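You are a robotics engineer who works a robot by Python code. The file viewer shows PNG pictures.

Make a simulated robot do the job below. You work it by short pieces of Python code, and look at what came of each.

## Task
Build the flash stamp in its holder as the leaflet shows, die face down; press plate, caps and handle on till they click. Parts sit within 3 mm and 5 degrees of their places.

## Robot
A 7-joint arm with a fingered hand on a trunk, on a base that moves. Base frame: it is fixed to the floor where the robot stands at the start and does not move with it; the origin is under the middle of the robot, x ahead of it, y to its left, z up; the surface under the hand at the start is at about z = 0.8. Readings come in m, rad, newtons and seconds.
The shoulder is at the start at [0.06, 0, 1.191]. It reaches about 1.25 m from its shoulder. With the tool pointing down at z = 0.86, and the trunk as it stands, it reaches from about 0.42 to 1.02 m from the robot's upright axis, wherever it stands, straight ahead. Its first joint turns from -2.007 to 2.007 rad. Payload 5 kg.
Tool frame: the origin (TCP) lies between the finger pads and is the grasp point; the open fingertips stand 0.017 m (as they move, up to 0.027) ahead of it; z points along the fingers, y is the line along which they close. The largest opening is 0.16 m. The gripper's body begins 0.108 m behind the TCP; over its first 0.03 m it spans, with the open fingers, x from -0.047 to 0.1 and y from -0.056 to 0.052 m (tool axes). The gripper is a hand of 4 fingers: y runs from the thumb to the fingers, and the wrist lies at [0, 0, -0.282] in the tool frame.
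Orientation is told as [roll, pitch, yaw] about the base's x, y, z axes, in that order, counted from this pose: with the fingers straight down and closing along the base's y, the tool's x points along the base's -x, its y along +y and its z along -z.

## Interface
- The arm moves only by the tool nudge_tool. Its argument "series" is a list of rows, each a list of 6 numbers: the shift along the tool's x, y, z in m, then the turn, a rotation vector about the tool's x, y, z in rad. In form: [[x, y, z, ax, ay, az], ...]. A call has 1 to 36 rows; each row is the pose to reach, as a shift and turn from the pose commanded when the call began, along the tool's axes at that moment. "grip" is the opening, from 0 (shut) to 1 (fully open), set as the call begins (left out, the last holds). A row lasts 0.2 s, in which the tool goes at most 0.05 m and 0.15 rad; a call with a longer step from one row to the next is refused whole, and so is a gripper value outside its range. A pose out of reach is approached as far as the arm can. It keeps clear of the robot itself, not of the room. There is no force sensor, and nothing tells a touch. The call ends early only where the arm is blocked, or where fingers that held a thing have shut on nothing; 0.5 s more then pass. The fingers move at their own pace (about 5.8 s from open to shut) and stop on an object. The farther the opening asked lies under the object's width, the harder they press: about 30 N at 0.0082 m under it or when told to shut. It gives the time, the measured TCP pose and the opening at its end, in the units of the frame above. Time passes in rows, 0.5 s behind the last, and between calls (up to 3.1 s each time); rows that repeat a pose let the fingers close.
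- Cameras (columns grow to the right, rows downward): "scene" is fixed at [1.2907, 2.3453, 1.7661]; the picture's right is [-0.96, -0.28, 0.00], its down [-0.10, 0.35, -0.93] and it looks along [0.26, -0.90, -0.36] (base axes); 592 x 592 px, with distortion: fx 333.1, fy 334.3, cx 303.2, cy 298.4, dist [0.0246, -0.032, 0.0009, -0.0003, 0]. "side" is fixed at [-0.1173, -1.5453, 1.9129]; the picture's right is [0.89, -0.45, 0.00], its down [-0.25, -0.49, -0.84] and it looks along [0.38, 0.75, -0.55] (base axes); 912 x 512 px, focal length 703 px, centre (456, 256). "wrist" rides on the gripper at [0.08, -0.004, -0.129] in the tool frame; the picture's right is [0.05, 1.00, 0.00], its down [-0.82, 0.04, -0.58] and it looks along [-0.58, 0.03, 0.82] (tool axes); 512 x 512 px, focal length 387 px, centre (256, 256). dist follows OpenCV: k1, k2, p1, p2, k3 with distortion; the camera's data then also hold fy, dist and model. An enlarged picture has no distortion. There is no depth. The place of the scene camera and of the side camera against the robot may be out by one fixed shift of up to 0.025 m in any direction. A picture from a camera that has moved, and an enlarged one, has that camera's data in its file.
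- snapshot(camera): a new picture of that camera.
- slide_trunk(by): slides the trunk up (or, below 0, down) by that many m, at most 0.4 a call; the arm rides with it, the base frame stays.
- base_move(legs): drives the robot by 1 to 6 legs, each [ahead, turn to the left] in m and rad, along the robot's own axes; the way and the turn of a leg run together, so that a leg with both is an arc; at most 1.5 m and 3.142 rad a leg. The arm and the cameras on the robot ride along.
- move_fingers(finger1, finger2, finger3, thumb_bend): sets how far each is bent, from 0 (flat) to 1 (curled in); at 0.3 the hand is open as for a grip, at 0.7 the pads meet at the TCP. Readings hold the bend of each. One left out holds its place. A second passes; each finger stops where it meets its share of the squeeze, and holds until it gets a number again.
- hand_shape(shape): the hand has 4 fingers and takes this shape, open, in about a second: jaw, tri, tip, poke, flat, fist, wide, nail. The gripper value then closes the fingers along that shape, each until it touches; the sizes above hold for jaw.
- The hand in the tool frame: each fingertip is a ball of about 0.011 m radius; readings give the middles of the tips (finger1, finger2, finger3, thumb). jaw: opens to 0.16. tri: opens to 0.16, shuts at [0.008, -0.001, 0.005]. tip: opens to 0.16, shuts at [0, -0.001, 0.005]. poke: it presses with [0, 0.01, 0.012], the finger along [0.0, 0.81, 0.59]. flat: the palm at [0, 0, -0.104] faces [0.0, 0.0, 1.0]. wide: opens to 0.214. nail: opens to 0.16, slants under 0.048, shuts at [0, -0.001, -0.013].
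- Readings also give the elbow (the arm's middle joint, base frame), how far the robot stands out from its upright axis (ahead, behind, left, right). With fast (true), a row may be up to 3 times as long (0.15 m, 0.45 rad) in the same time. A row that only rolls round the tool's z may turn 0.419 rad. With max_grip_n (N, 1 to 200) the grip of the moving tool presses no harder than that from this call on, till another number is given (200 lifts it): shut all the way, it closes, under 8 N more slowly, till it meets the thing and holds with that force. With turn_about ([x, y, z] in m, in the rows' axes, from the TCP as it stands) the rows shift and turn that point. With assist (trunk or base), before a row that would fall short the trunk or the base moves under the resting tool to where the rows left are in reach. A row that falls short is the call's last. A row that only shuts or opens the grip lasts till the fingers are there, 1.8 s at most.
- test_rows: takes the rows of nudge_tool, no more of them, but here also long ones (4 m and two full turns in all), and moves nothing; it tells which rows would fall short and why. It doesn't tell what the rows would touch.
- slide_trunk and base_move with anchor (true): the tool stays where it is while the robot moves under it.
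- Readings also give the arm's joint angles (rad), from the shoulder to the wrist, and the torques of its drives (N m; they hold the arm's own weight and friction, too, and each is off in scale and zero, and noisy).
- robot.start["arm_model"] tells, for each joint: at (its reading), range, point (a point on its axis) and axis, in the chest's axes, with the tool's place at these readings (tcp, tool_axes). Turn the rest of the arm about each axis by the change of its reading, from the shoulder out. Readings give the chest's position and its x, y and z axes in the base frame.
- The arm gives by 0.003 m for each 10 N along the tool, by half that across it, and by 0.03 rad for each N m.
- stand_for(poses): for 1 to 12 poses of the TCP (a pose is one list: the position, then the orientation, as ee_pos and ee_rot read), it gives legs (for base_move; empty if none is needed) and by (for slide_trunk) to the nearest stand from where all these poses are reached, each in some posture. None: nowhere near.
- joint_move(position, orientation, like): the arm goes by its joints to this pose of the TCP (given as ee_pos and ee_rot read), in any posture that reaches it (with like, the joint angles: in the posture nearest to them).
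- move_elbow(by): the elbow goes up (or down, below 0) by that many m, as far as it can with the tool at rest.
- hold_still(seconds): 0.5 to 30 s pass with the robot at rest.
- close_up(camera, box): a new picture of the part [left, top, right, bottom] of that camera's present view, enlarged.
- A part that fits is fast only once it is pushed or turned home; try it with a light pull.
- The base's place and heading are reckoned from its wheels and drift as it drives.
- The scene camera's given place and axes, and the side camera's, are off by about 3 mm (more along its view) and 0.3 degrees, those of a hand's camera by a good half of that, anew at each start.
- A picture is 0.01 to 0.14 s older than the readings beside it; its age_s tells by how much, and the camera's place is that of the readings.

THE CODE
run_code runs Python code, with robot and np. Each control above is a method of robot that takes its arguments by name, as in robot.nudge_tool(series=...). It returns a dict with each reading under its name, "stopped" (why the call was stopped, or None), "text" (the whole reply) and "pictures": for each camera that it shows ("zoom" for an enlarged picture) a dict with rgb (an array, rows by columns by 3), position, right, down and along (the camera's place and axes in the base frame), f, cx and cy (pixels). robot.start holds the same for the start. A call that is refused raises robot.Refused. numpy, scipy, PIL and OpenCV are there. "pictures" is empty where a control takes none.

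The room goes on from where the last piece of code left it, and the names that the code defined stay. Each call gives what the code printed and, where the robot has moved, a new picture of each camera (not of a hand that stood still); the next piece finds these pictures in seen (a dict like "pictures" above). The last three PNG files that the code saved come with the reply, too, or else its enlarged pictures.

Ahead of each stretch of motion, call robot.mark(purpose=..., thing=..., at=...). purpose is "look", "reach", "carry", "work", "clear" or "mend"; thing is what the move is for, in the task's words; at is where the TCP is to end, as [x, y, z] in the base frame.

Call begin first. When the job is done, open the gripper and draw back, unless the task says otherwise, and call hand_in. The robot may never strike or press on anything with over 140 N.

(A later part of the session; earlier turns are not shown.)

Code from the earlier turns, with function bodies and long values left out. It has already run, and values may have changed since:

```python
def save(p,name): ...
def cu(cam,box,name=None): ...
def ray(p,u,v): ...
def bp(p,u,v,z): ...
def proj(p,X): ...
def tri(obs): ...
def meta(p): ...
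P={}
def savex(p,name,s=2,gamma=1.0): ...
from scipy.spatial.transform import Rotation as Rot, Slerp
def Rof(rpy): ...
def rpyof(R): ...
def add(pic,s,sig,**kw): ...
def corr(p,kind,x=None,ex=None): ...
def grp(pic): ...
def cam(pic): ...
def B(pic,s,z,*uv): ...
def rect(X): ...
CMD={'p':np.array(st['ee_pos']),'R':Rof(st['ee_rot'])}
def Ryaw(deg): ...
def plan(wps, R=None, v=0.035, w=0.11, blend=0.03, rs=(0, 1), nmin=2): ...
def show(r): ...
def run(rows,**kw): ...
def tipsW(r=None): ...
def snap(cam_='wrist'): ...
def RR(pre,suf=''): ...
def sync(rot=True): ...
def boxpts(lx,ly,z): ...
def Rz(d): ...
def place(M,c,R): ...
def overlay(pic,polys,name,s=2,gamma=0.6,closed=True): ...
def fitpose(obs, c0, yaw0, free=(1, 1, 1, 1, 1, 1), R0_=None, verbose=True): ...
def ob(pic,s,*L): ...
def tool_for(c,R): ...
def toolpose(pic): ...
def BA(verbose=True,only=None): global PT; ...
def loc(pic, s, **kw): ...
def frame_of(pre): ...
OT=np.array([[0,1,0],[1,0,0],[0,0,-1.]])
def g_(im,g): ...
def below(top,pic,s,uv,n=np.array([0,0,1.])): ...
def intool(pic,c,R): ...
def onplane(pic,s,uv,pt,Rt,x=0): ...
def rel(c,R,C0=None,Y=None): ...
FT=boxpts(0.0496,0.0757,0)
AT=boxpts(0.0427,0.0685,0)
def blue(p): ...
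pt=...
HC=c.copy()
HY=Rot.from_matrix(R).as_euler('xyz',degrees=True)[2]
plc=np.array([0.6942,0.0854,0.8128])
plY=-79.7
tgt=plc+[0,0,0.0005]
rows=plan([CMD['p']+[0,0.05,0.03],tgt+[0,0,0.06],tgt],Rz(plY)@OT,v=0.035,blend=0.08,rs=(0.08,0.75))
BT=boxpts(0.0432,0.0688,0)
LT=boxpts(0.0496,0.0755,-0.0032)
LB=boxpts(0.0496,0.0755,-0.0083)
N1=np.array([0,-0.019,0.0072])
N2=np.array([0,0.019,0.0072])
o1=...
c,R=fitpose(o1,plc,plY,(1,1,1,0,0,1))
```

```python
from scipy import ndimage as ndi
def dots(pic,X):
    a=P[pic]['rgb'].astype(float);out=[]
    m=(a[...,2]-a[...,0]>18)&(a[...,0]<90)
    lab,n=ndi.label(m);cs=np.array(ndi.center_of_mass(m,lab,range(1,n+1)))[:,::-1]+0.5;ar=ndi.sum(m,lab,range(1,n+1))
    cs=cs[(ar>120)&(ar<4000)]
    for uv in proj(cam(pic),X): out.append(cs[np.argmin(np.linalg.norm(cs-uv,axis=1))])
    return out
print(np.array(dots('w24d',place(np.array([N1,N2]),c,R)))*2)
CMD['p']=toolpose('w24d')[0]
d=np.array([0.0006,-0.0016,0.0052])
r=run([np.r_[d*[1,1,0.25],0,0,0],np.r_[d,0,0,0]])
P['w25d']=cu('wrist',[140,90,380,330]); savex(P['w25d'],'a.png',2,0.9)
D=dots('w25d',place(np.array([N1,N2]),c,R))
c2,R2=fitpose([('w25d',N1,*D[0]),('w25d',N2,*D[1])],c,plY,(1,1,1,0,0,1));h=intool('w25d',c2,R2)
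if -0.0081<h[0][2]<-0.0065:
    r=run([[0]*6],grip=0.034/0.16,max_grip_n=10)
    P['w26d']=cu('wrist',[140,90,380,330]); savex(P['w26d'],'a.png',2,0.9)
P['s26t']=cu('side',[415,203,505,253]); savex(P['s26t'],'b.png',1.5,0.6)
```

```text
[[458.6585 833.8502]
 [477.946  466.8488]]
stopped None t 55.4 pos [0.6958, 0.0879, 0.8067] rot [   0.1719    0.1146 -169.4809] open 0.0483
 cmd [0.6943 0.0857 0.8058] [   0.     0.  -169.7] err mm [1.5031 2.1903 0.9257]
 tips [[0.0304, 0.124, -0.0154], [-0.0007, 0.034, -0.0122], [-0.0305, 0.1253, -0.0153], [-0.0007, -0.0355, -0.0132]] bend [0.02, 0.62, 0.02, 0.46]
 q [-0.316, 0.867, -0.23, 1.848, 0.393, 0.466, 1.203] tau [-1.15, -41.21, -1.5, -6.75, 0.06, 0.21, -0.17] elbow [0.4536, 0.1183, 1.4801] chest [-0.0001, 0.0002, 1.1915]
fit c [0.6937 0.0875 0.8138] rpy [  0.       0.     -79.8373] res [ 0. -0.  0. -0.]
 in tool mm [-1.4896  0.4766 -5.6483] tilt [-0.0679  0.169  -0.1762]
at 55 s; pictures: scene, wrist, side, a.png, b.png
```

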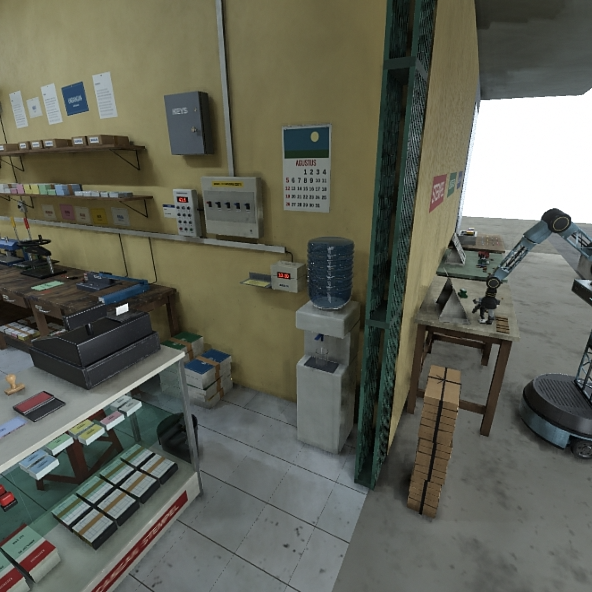

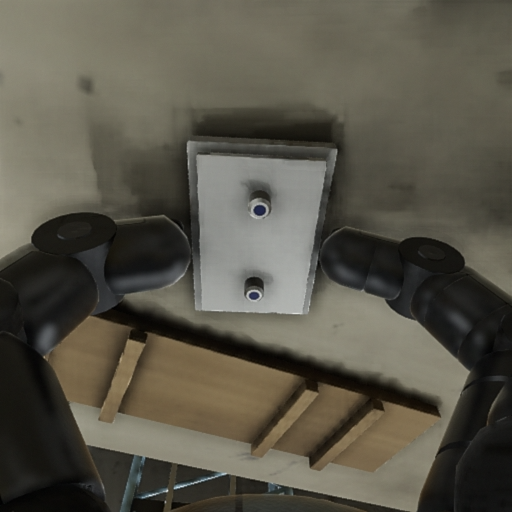

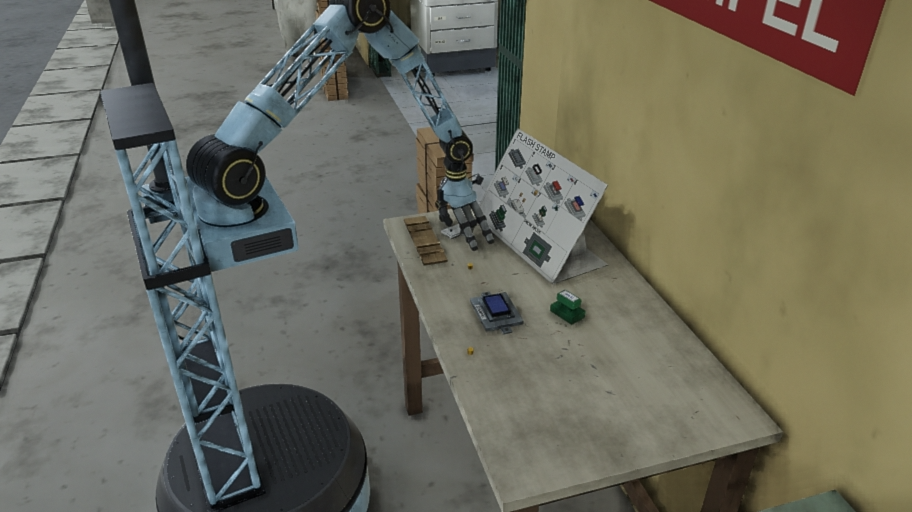

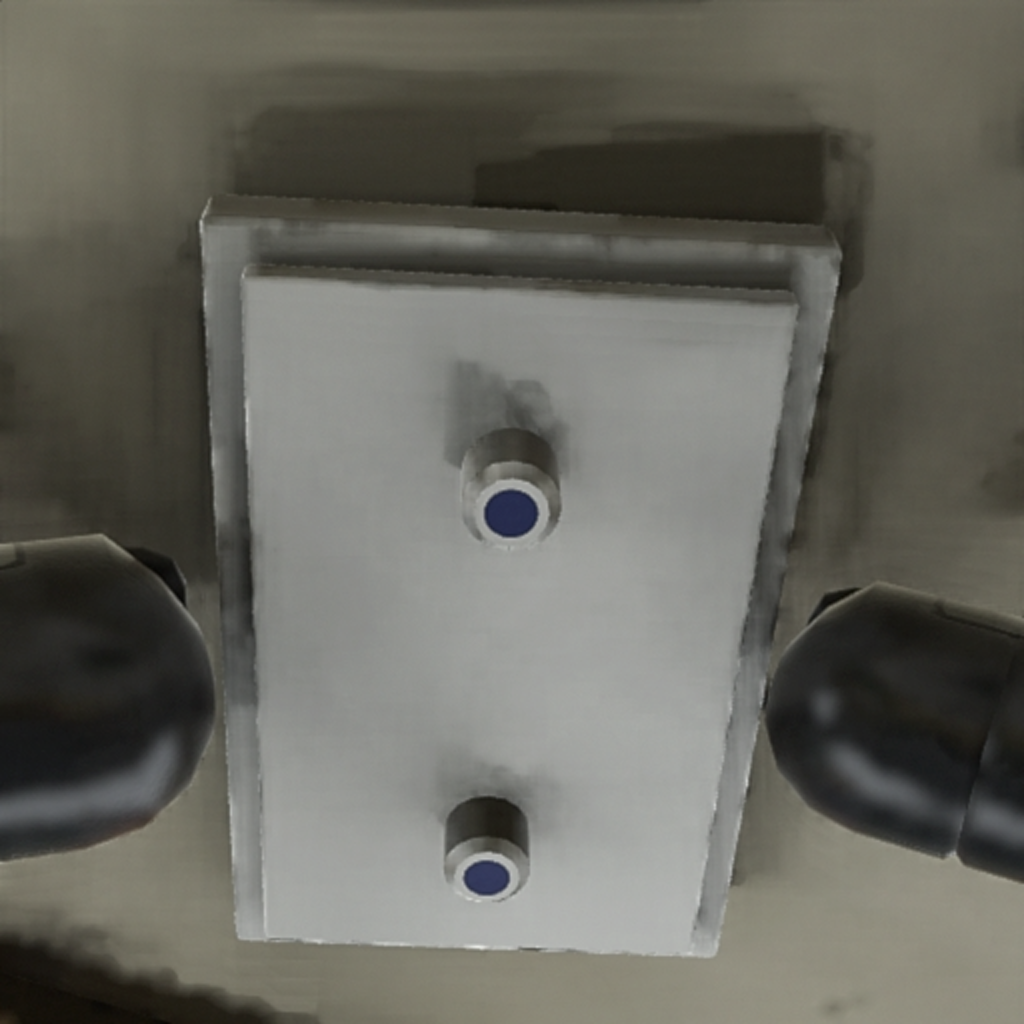

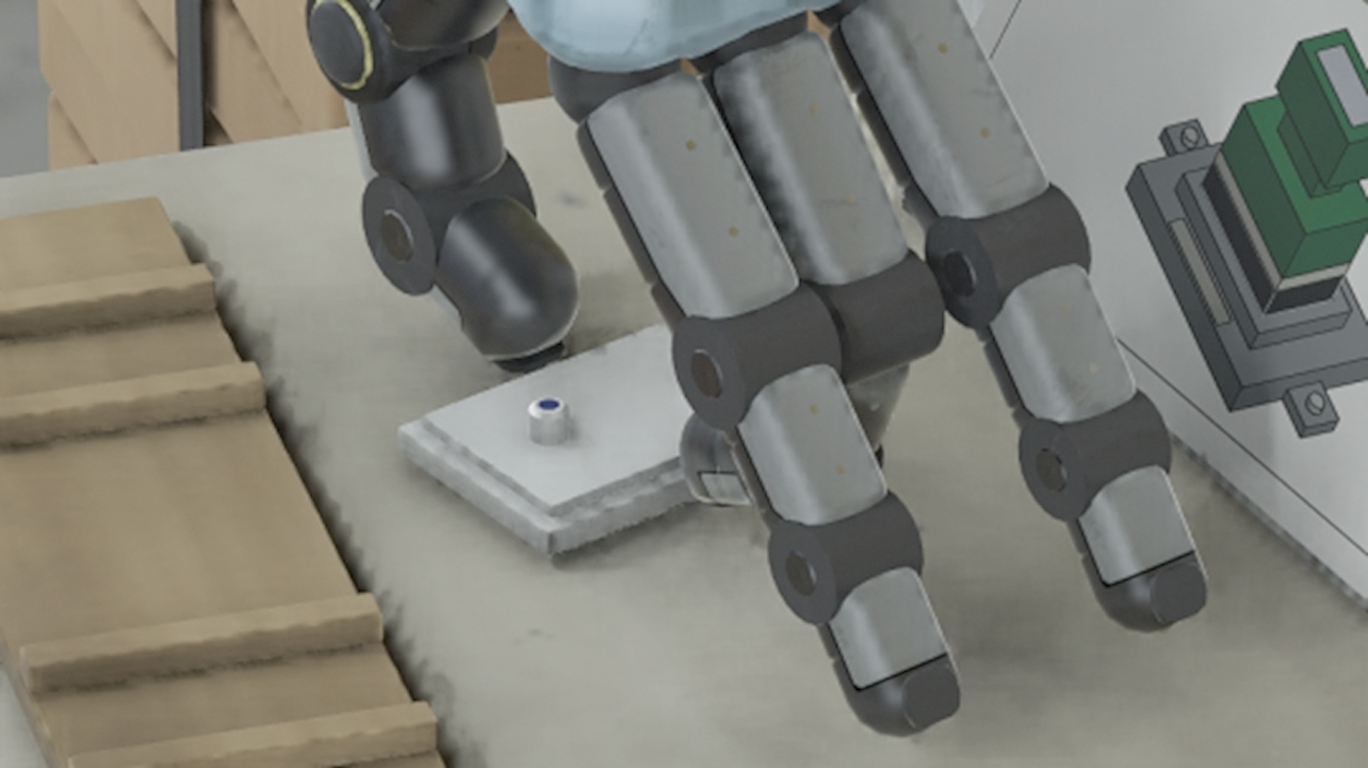

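```python
r=run([[-0.0008,0.0006,0.0013,0,0,0]])
P['w26d']=cu('wrist',[140,90,380,330]); savex(P['w26d'],'a.png',2,0.9)
D=dots('w26d',place(np.array([N1,N2]),c,R))
c2,R2=fitpose([('w26d',N1,*D[0]),('w26d',N2,*D[1])],c,plY,(1,1,1,0,0,1));h=intool('w26d',c2,R2)
if -0.0083<h[0][2]<-0.0064:
    r=run([[0]*6],grip=0.034/0.16,max_grip_n=10)
    P['w27d']=cu('wrist',[140,90,380,330]); savex(P['w27d'],'a.png',2,0.9)
P['s27t']=cu('side',[415,203,505,253]); savex(P['s27t'],'b.png',1.5,0.6)
```

```text
stopped None t 55.8 pos [0.6949, 0.0861, 0.806] rot [   0.0573    0.2292 -169.4809] open 0.0483
 cmd [0.6936 0.085  0.8045] [   0.     0.  -169.7] err mm [1.2829 1.1237 1.5257]
 tips [[0.0304, 0.124, -0.0154], [-0.0007, 0.034, -0.0122], [-0.0305, 0.1253, -0.0153], [-0.0007, -0.0355, -0.0132]] bend [0.02, 0.62, 0.02, 0.46]
 q [-0.312, 0.869, -0.229, 1.852, 0.393, 0.463, 1.199] tau [0.2, -40.68, -1.08, -6.76, 0.09, 0.18, -0.19] elbow [0.4511, 0.1165, 1.4792] chest [-0.0002, 0.0, 1.1915]
fit c [0.6939 0.0866 0.8131] rpy [  0.       0.     -79.6828] res [-0.  0.  0.  0.]
 in tool mm [-0.7009 -0.7176 -6.387 ] tilt [-0.1134  0.189  -0.1161]
at 56 s; pictures: scene, wrist, side, a.png, b.png
```

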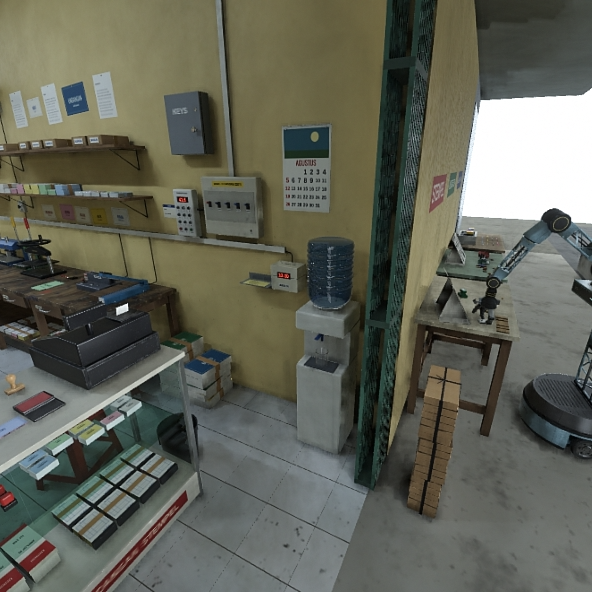

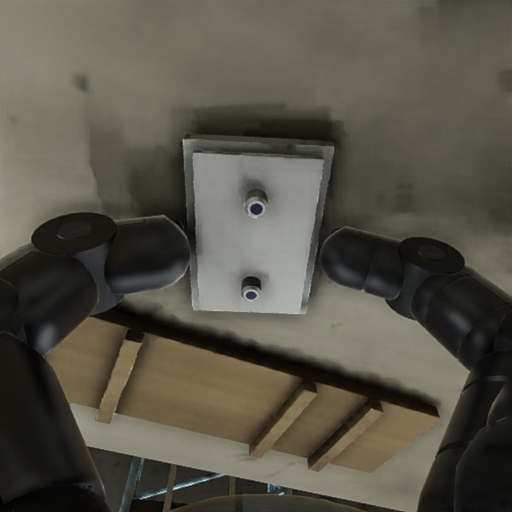

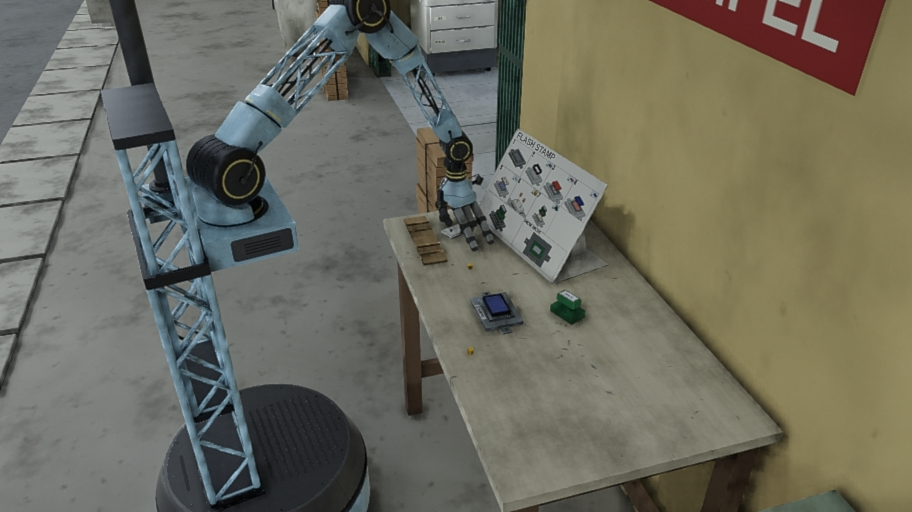

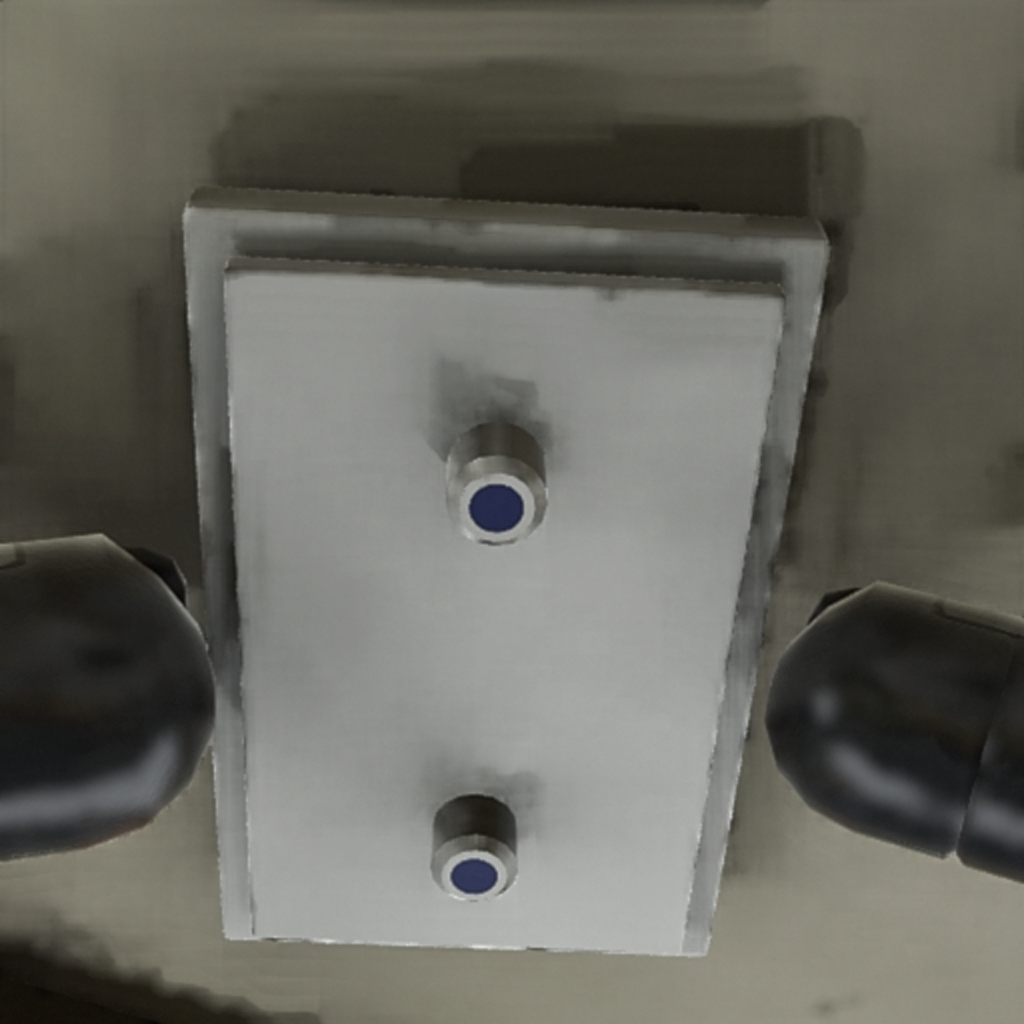

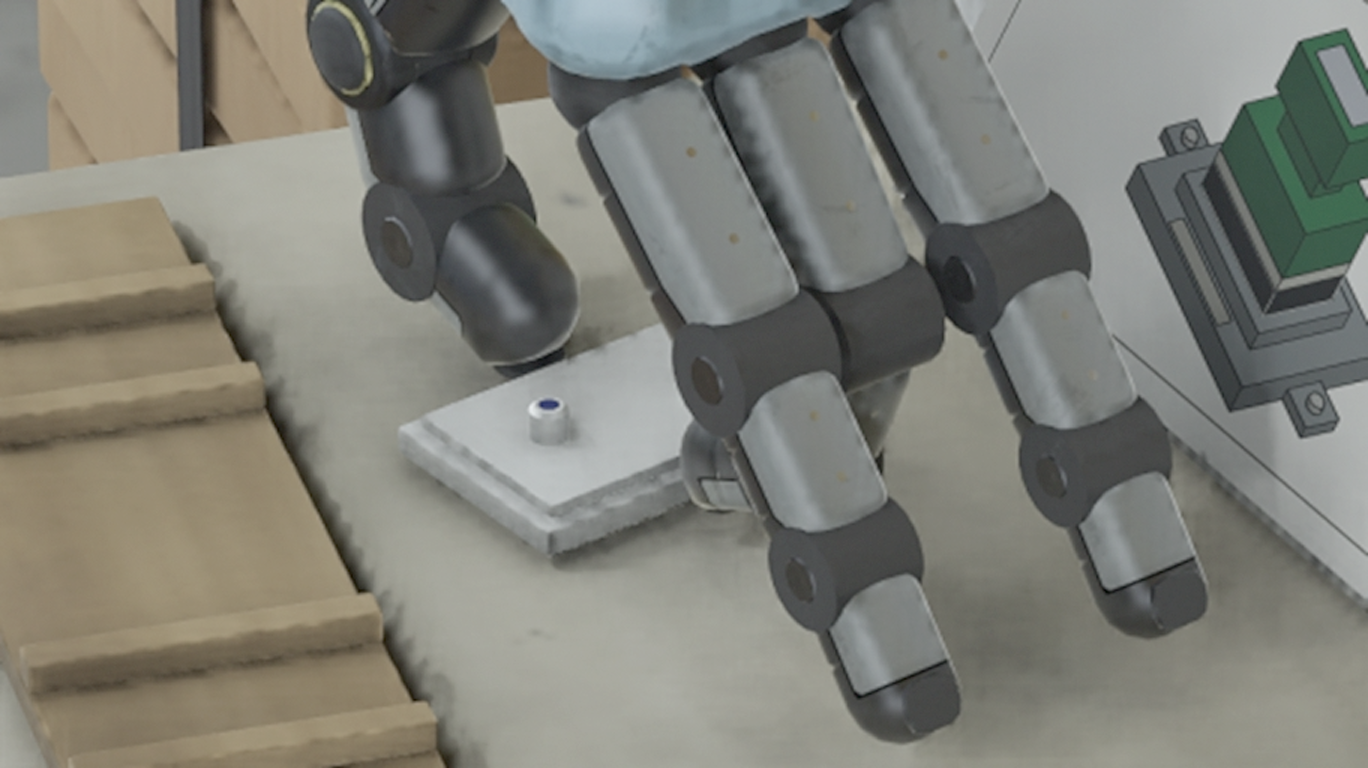

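```python
r=run([[0,0,0.0008,0,0,0]]*4,grip=0.034/0.16,max_grip_n=10)
P['w27d']=cu('wrist',[140,90,380,330]); savex(P['w27d'],'a.png',2,0.9)
D=dots('w27d',place(np.array([N1,N2]),c,R))
c2,R2=fitpose([('w27d',N1,*D[0]),('w27d',N2,*D[1])],c,plY,(1,1,1,0,0,1));h=intool('w27d',c2,R2)
P['s27t']=cu('side',[415,203,505,253]); savex(P['s27t'],'b.png',1.5,0.6)
```

```text
stopped None t 57.7 pos [0.6945, 0.0836, 0.8055] rot [   1.0313    0.1719 -169.5955] open 0.0393
 cmd [0.6936 0.085  0.8037] [   0.     0.  -169.7] err mm [ 0.8829 -1.3763  1.8257]
 tips [[0.0298, 0.1071, -0.0012], [-0.0002, 0.0314, -0.0117], [-0.0297, 0.1048, 0.0], [0.0006, -0.034, -0.0132]] bend [0.17, 0.64, 0.18, 0.5]
 q [-0.33, 0.869, -0.244, 1.85, 0.386, 0.463, 1.211] tau [-1.29, -37.35, -0.04, -4.9, 0.38, 0.57, -0.03] elbow [0.4474, 0.1237, 1.4827] chest [-0.0004, 0.0, 1.1916]
fit c [0.6943 0.0847 0.8138] rpy [  0.       0.     -79.8003] res [-0.  0. -0.  0.]
 in tool mm [-0.7805 -0.2887 -6.7367] tilt [-0.2173  0.9345 -0.1325]
at 58 s; pictures: scene, wrist, side, a.png, b.png
```

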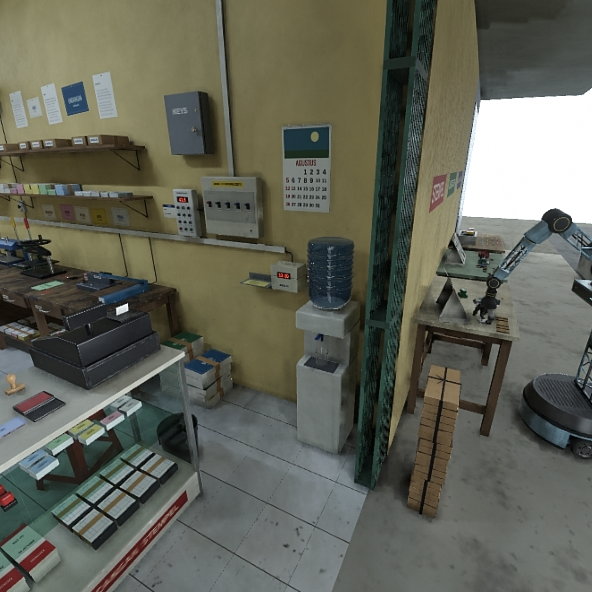

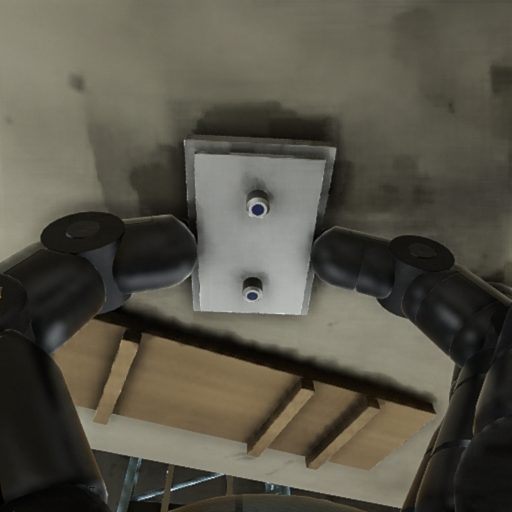

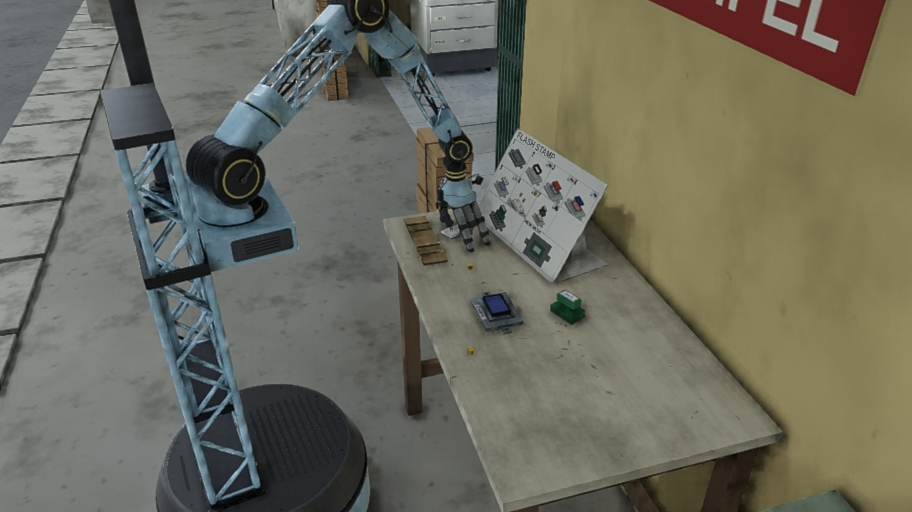

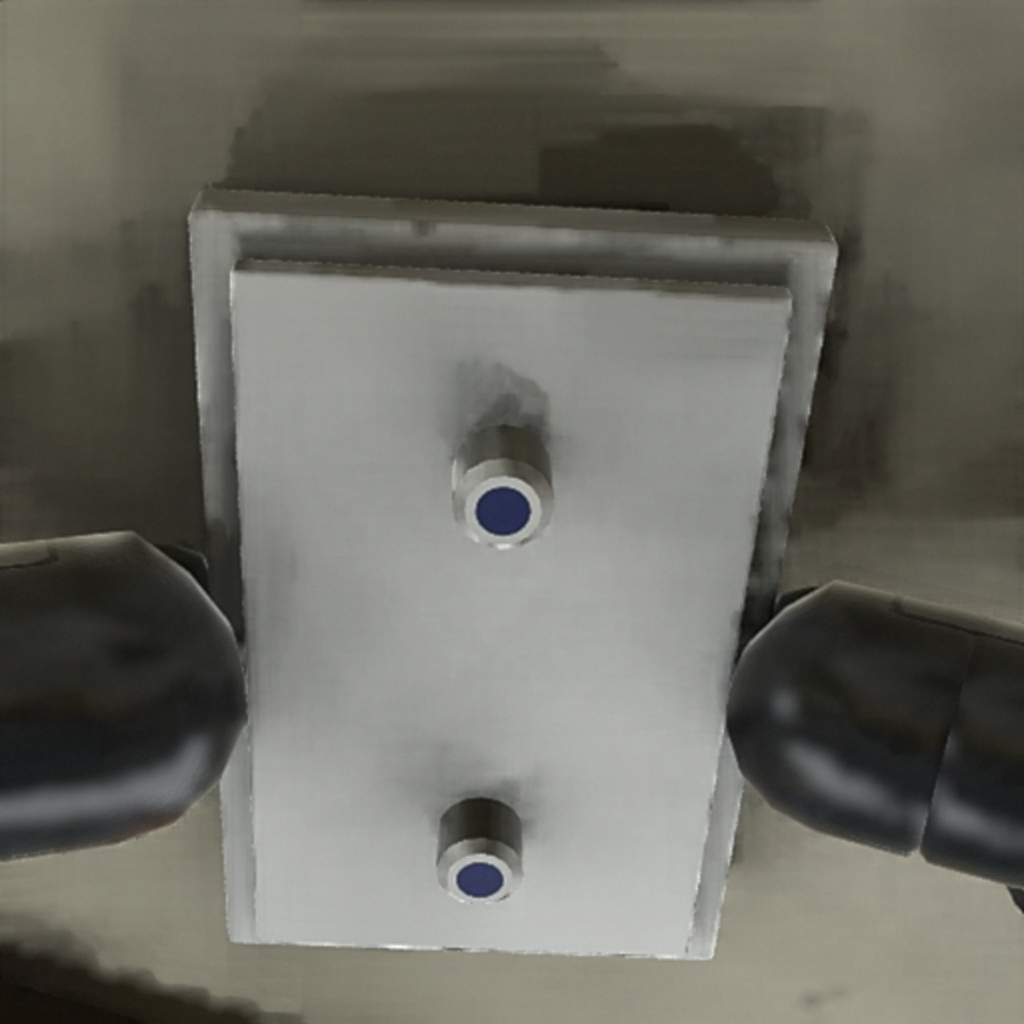

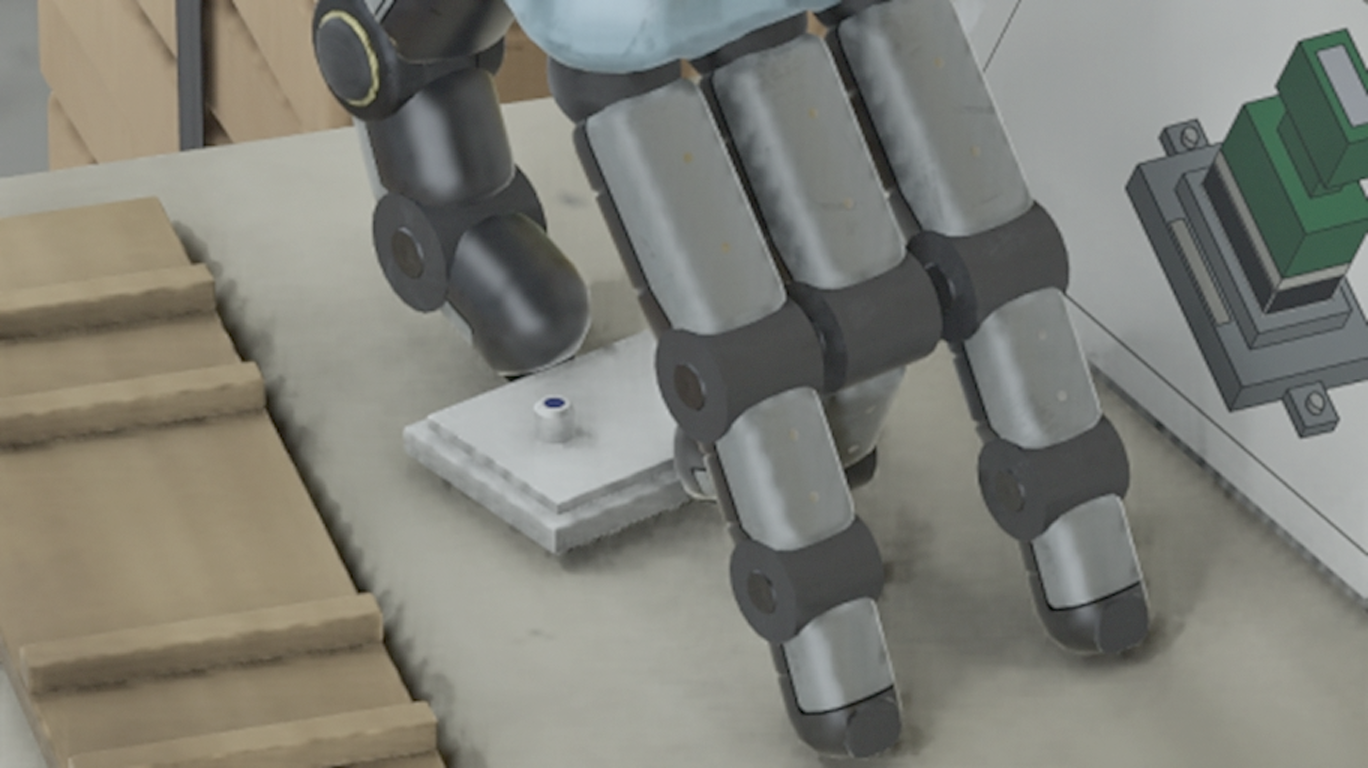

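```python
robot.mark(purpose='carry',thing='plate',at=[0.6077,-0.3102,0.8415])
r=run(plan([CMD['p']+[0,0,0.028]],v=0.008))
P['w28d']=cu('wrist',[140,90,380,330]); savex(P['w28d'],'c.png',2,0.9)
pt,Rt=toolpose('w28d')
D2=dots('w28d',place(np.array([N1,N2]),pt+Rt@h[0],Rt@h[1]));print(D,D2)
if np.abs(np.array(D)-np.array(D2)).max()<4:
    o1=ob('w28d',2,(BT[3],(229,272)),(BT[2],(793,299)),(BT[1],(688,958)),(BT[0],(259,942)),(LT[3],(188,210)),(LT[2],(838,243)),(LT[1],(712,960)),(LT[0],(230,942)),(N2,(503,511)),(N1,(479,880)))
    c,R=fitpose(o1,plc+[0,0,0.028],plY);HELD=intool('w28d',c,R)
    CMD['p']=(pt+CMD['p']+[0.0005,0.0003,0.001])/2
    pp,RRt=tool_for(HC+[0,0,0.0083+0.0033+0.004],HY);print(pp,np.degrees(rpyof(RRt)))
    r=run(plan([CMD['p']+[0,-0.02,0.045],pp+[0,0.005,0.04],pp],RRt,v=0.03,blend=0.06,rs=(0.1,0.8)))
    P['w29f']=cu('wrist',[120,75,400,355]); savex(P['w29f'],'a.png',2,0.6)
    P['s29t']=cu('side',[452,284,542,335]); savex(P['s29t'],'b.png',1.5,0.7)
    P['c29t']=cu('scene',[462,275,512,325]); savex(P['c29t']['rgb'][170:370,170:420],'c.png',4,0.7)
```

```text
stopped None t 59.4 pos [0.6946, 0.0853, 0.8309] rot [   0.2292    0.     -170.0539] open 0.0393
 cmd [0.6936 0.085  0.8317] [   0.     0.  -169.7] err mm [ 0.9829  0.3237 -0.7743]
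 tips [[0.0302, 0.0958, 0.0041], [-0.0002, 0.0314, -0.0117], [-0.0296, 0.094, 0.0044], [0.0006, -0.034, -0.0132]] bend [0.25, 0.64, 0.27, 0.5]
 q [-0.328, 0.827, -0.25, 1.859, 0.384, 0.503, 1.213] tau [-0.11, -39.93, -1.26, -7.19, 0.07, 0.39, -0.15] elbow [0.4387, 0.1183, 1.4967] chest [-0.0002, 0.0, 1.1915]
[array([239.9061, 439.9812]), array([251.5862, 255.6129])] [array([239.9983, 440.0286]), array([251.5761, 255.5905])]
fit c [0.6942 0.0854 0.8392] rpy [ -0.2754  -0.1088 -79.9722] res [-0.7 -0.3  1.   0.   0.3 -0.4 -1.1 -0.4  0.5  0.7 -0.6  0.4  0.3  0.2
  0.1  0.3 -0.4 -0.5  0.5 -0. ]
 in tool mm [-0.4602 -0.2131 -7.1052] tilt [-0.1908  0.027   0.0182]
[ 0.6076 -0.3105  0.8405] [   0.0269    0.1908 -100.6338]
stopped None t 63.5 pos [0.6031, -0.3107, 0.8413] rot [   0.1146    0.1146 -100.8406] open 0.0395
 cmd [ 0.6076 -0.3105  0.8405] [   0.0269    0.1908 -100.6338] err mm [-4.5458 -0.2233  0.8036]
 tips [[0.0302, 0.0958, 0.0041], [0.0, 0.031, -0.0111], [-0.0296, 0.094, 0.0044], [-0.0001, -0.0322, -0.013]] bend [0.25, 0.64, 0.27, 0.5]
 q [0.572, 0.78, 0.066, 1.901, -0.098, 0.464, -0.246] tau [-1.11, -39.6, 2.74, -7.45, 0.1, 0.17, 0.0] elbow [0.3815, -0.2035, 1.5171] chest [-0.0002, -0.0002, 1.1919]
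at 63 s; pictures: scene, wrist, side, a.png, b.png, c.png
```

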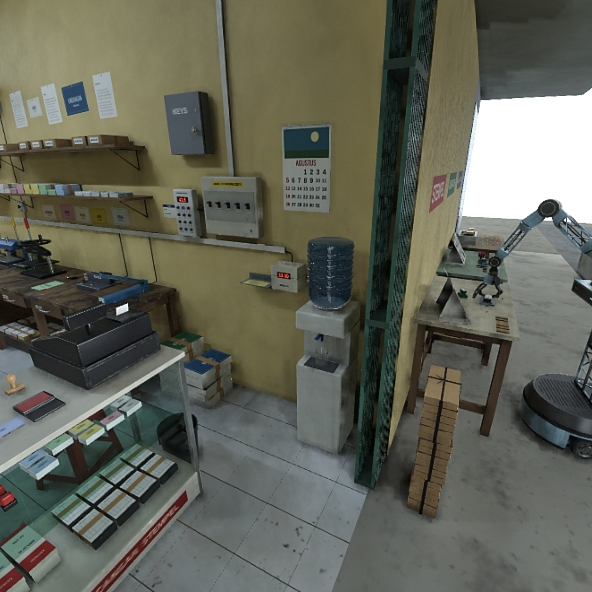

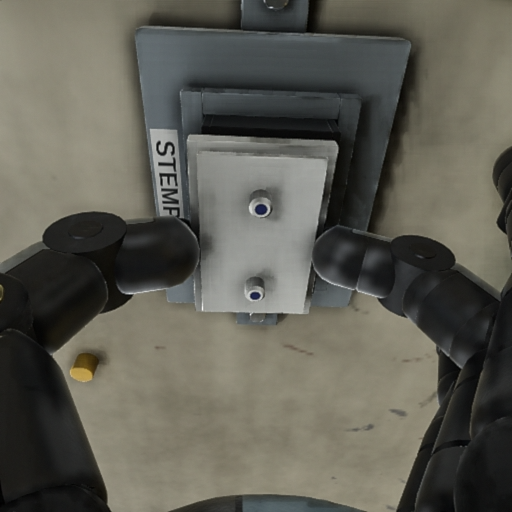

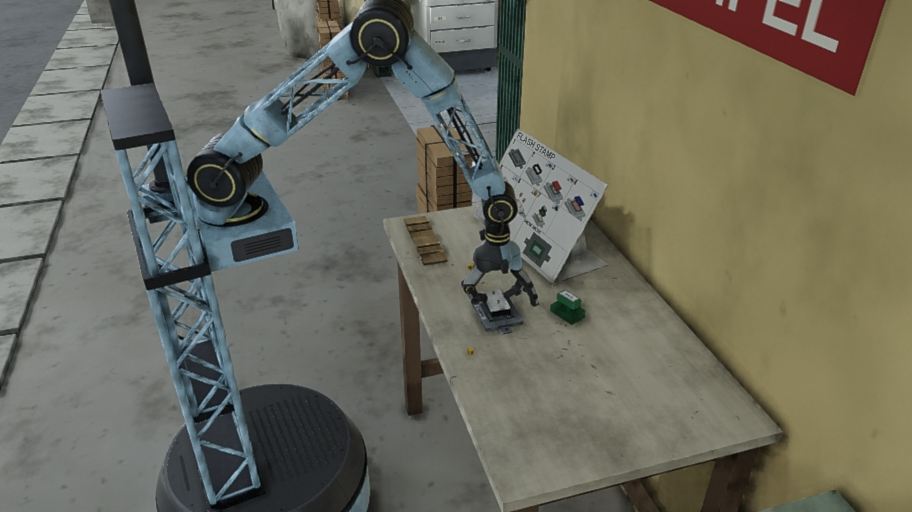

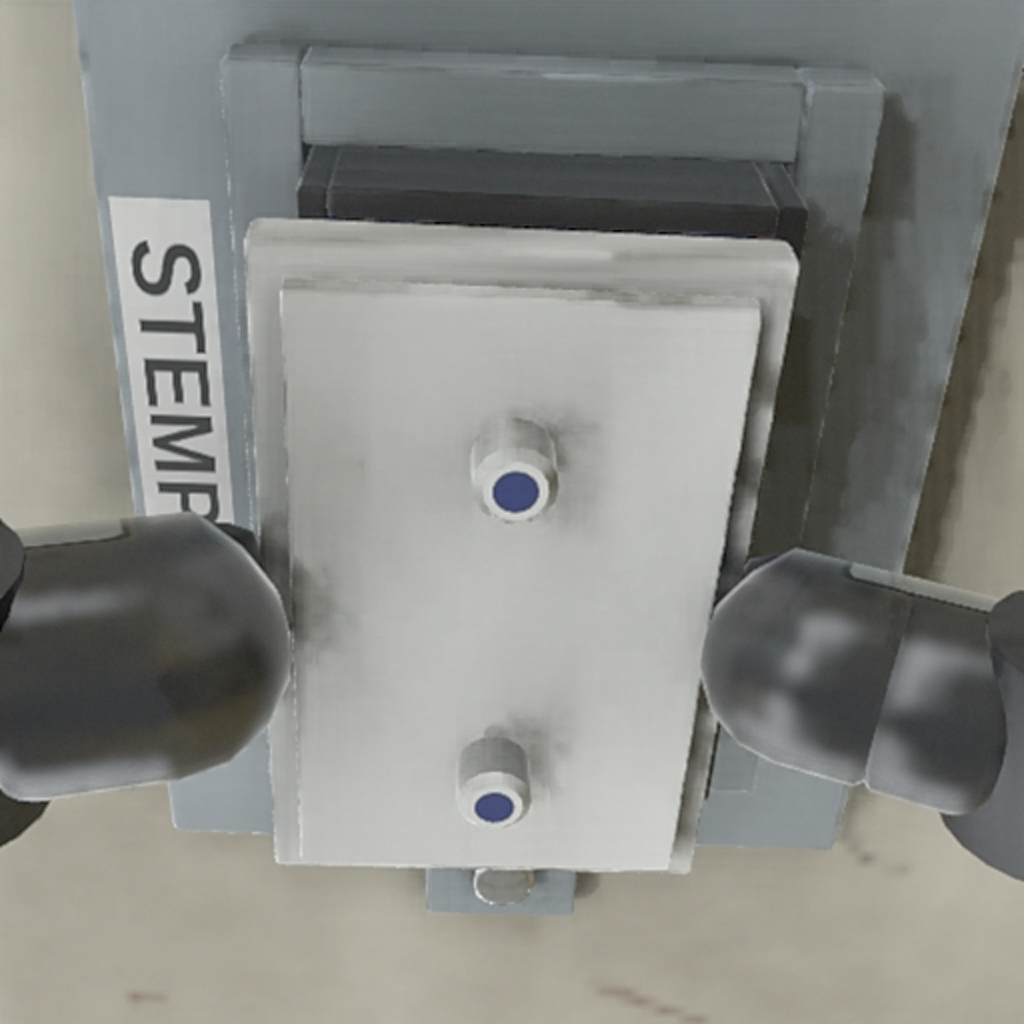

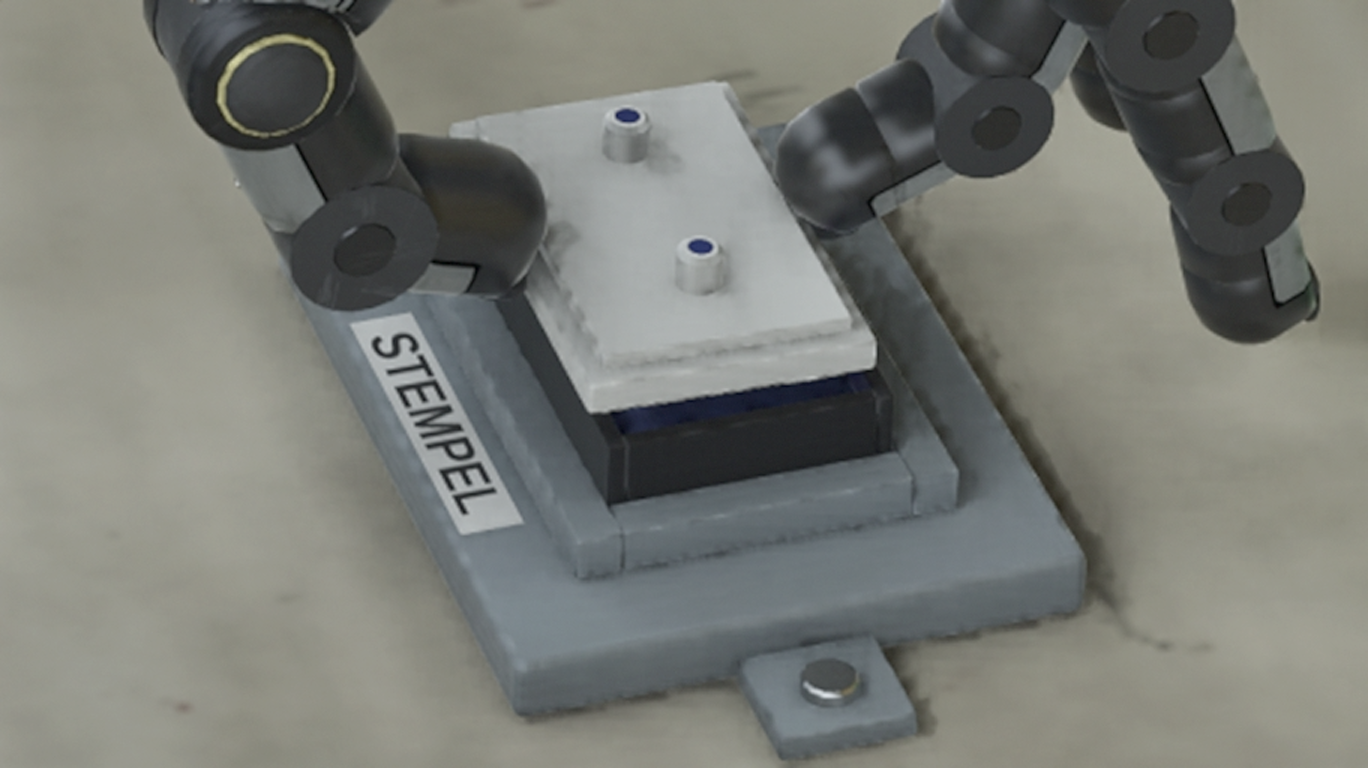

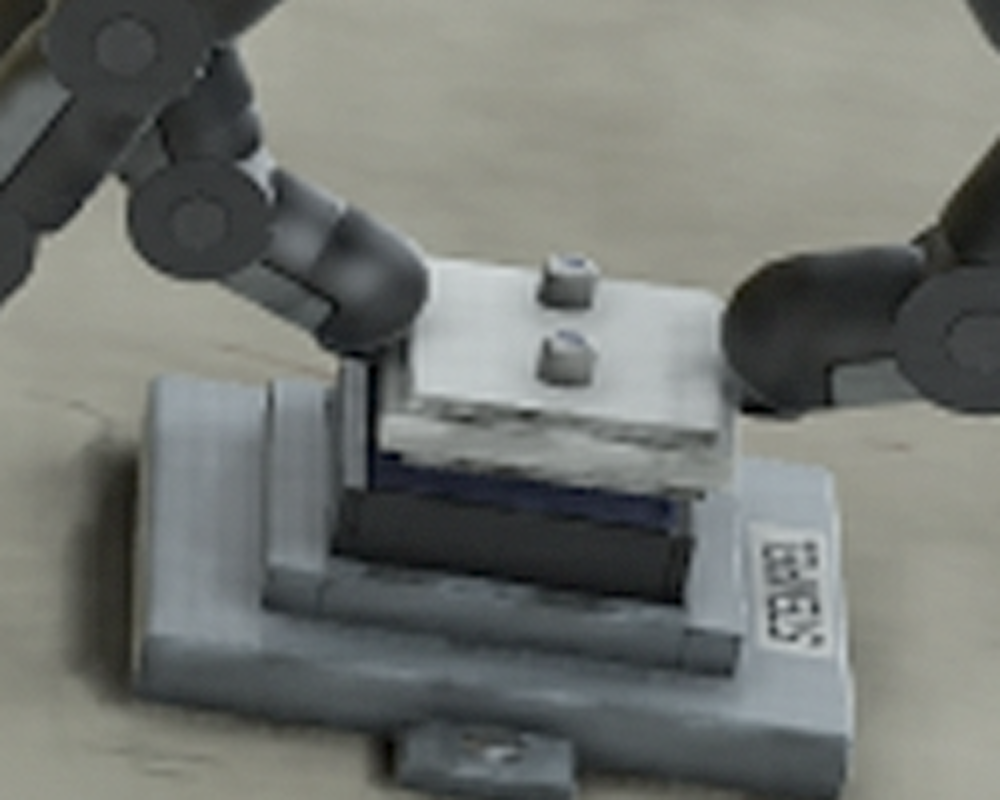

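```python
pt,Rt=loc('w29f',2,p_nr=(303,142),p_fr=(795,163),st3=(108,196),st4=(209,200),po_fl=(752,792),po_nr=(220,59),po_fr=(885,86),bolt1=(503,883))
o1=ob('w29f',2,(BT[3],(279,290)),(BT[2],(761,309)),(BT[1],(672,872)),(BT[0],(303,862)),(LT[3],(243,236)),(LT[2],(800,262)),(LT[1],(691,874)),(LT[0],(276,863)),(N2,(516,492)),(N1,(494,807)))
o2=ob('s29t',1.5,(N2,(628,116)),(N1,(701,246)),(LB[0],(588,413)),(LB[1],(876,367)))
c,R=fitpose(o1,HC,HY);rel(c,R)
c,R=fitpose(o1+o2,HC,HY);rel(c,R);HELD=intool('w29f',c,R)
print('plug',1000*Rz(HY).T@(c+R@[0,0,-0.0115]-HC))
```

```text
w29f ex [-0.0002 -0.0015  0.0007 -0.0002  0.0004  0.0005] res [-0.2  0.3  0.1 -0.2 -0.2 -0.3 -0.5 -0.2  1.  -1.   0.1  0.4  0.2  0.8
 -0.4  0.2]
 tool [ 0.6035 -0.3102  0.8419] [   0.0179    0.0171 -100.8474]
fit c [ 0.6041 -0.3108  0.8488] rpy [ -0.007    0.888  -10.7661] res [-0.5 -0.6  1.3  0.1 -0.5 -0.3 -0.8 -0.   0.6  0.7 -0.6 -0.1 -0.  -0.1
  1.   0.2 -0.6 -0.3  0.2  0.4]
  rel mm [-3.2    -0.4355 16.8311] deg [-0.007   0.888  -0.1506]
fit c [ 0.604  -0.3109  0.8485] rpy [ -0.007    1.1105 -10.9172] res [-0.2 -0.6  0.8  0.4 -1.5 -0.9 -1.3 -0.5  0.9  0.9 -1.2  0.3 -1.1 -0.6
  0.4 -0.3 -0.7 -0.3 -0.3 -0.1  0.8 -0.   1.   0.4  2.5 -1.2  0.3 -1.3]
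  rel mm [-3.2776 -0.6037 16.4895] deg [-0.007   1.1105 -0.3016]
 in tool mm [-0.5876  0.6283 -6.5484] tilt [-0.0241  1.1284 -0.0701]
plug [-3.5005 -0.6039  4.9917]
at 63 s; pictures: none, as the robot has not moved
```

```python
CMD['p']=pt.copy()
robot.mark(purpose='carry',thing='plate',at=[0.6069,-0.3103,0.834])
d=np.array([0.0005,0.0032,0.0038,-0.013,0,-0.004])
r=run([d*[0.7,0.7,0.4,0.6,1,0.6],d])
P['w30f']=cu('wrist',[120,75,400,355]); savex(P['w30f'],'a.png',2,0.6)
P['s30t']=cu('side',[452,284,542,335]); savex(P['s30t'],'b.png',1.5,0.7)
P['c30t']=cu('scene',[462,275,512,325]); savex(P['c30t']['rgb'][170:370,170:420],'c.png',4,0.7)
```

```text
stopped None t 64.3 pos [0.6087, -0.3101, 0.8367] rot [   0.573    -0.0573 -100.3249] open 0.0395
 cmd [ 0.6067 -0.3103  0.8381] [   0.7725    0.1892 -100.4046] err mm [ 1.9516  0.192  -1.4443]
 tips [[0.0302, 0.0958, 0.0041], [0.0, 0.031, -0.0111], [-0.0296, 0.094, 0.0044], [-0.0001, -0.0322, -0.013]] bend [0.25, 0.64, 0.27, 0.5]
 q [0.567, 0.787, 0.065, 1.899, -0.101, 0.449, -0.248] tau [-1.12, -39.51, 3.08, -7.36, 0.1, 0.15, 0.0] elbow [0.3845, -0.2039, 1.5145] chest [-0.0002, -0.0001, 1.1919]
at 64 s; pictures: scene, wrist, side, a.png, b.png, c.png
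```

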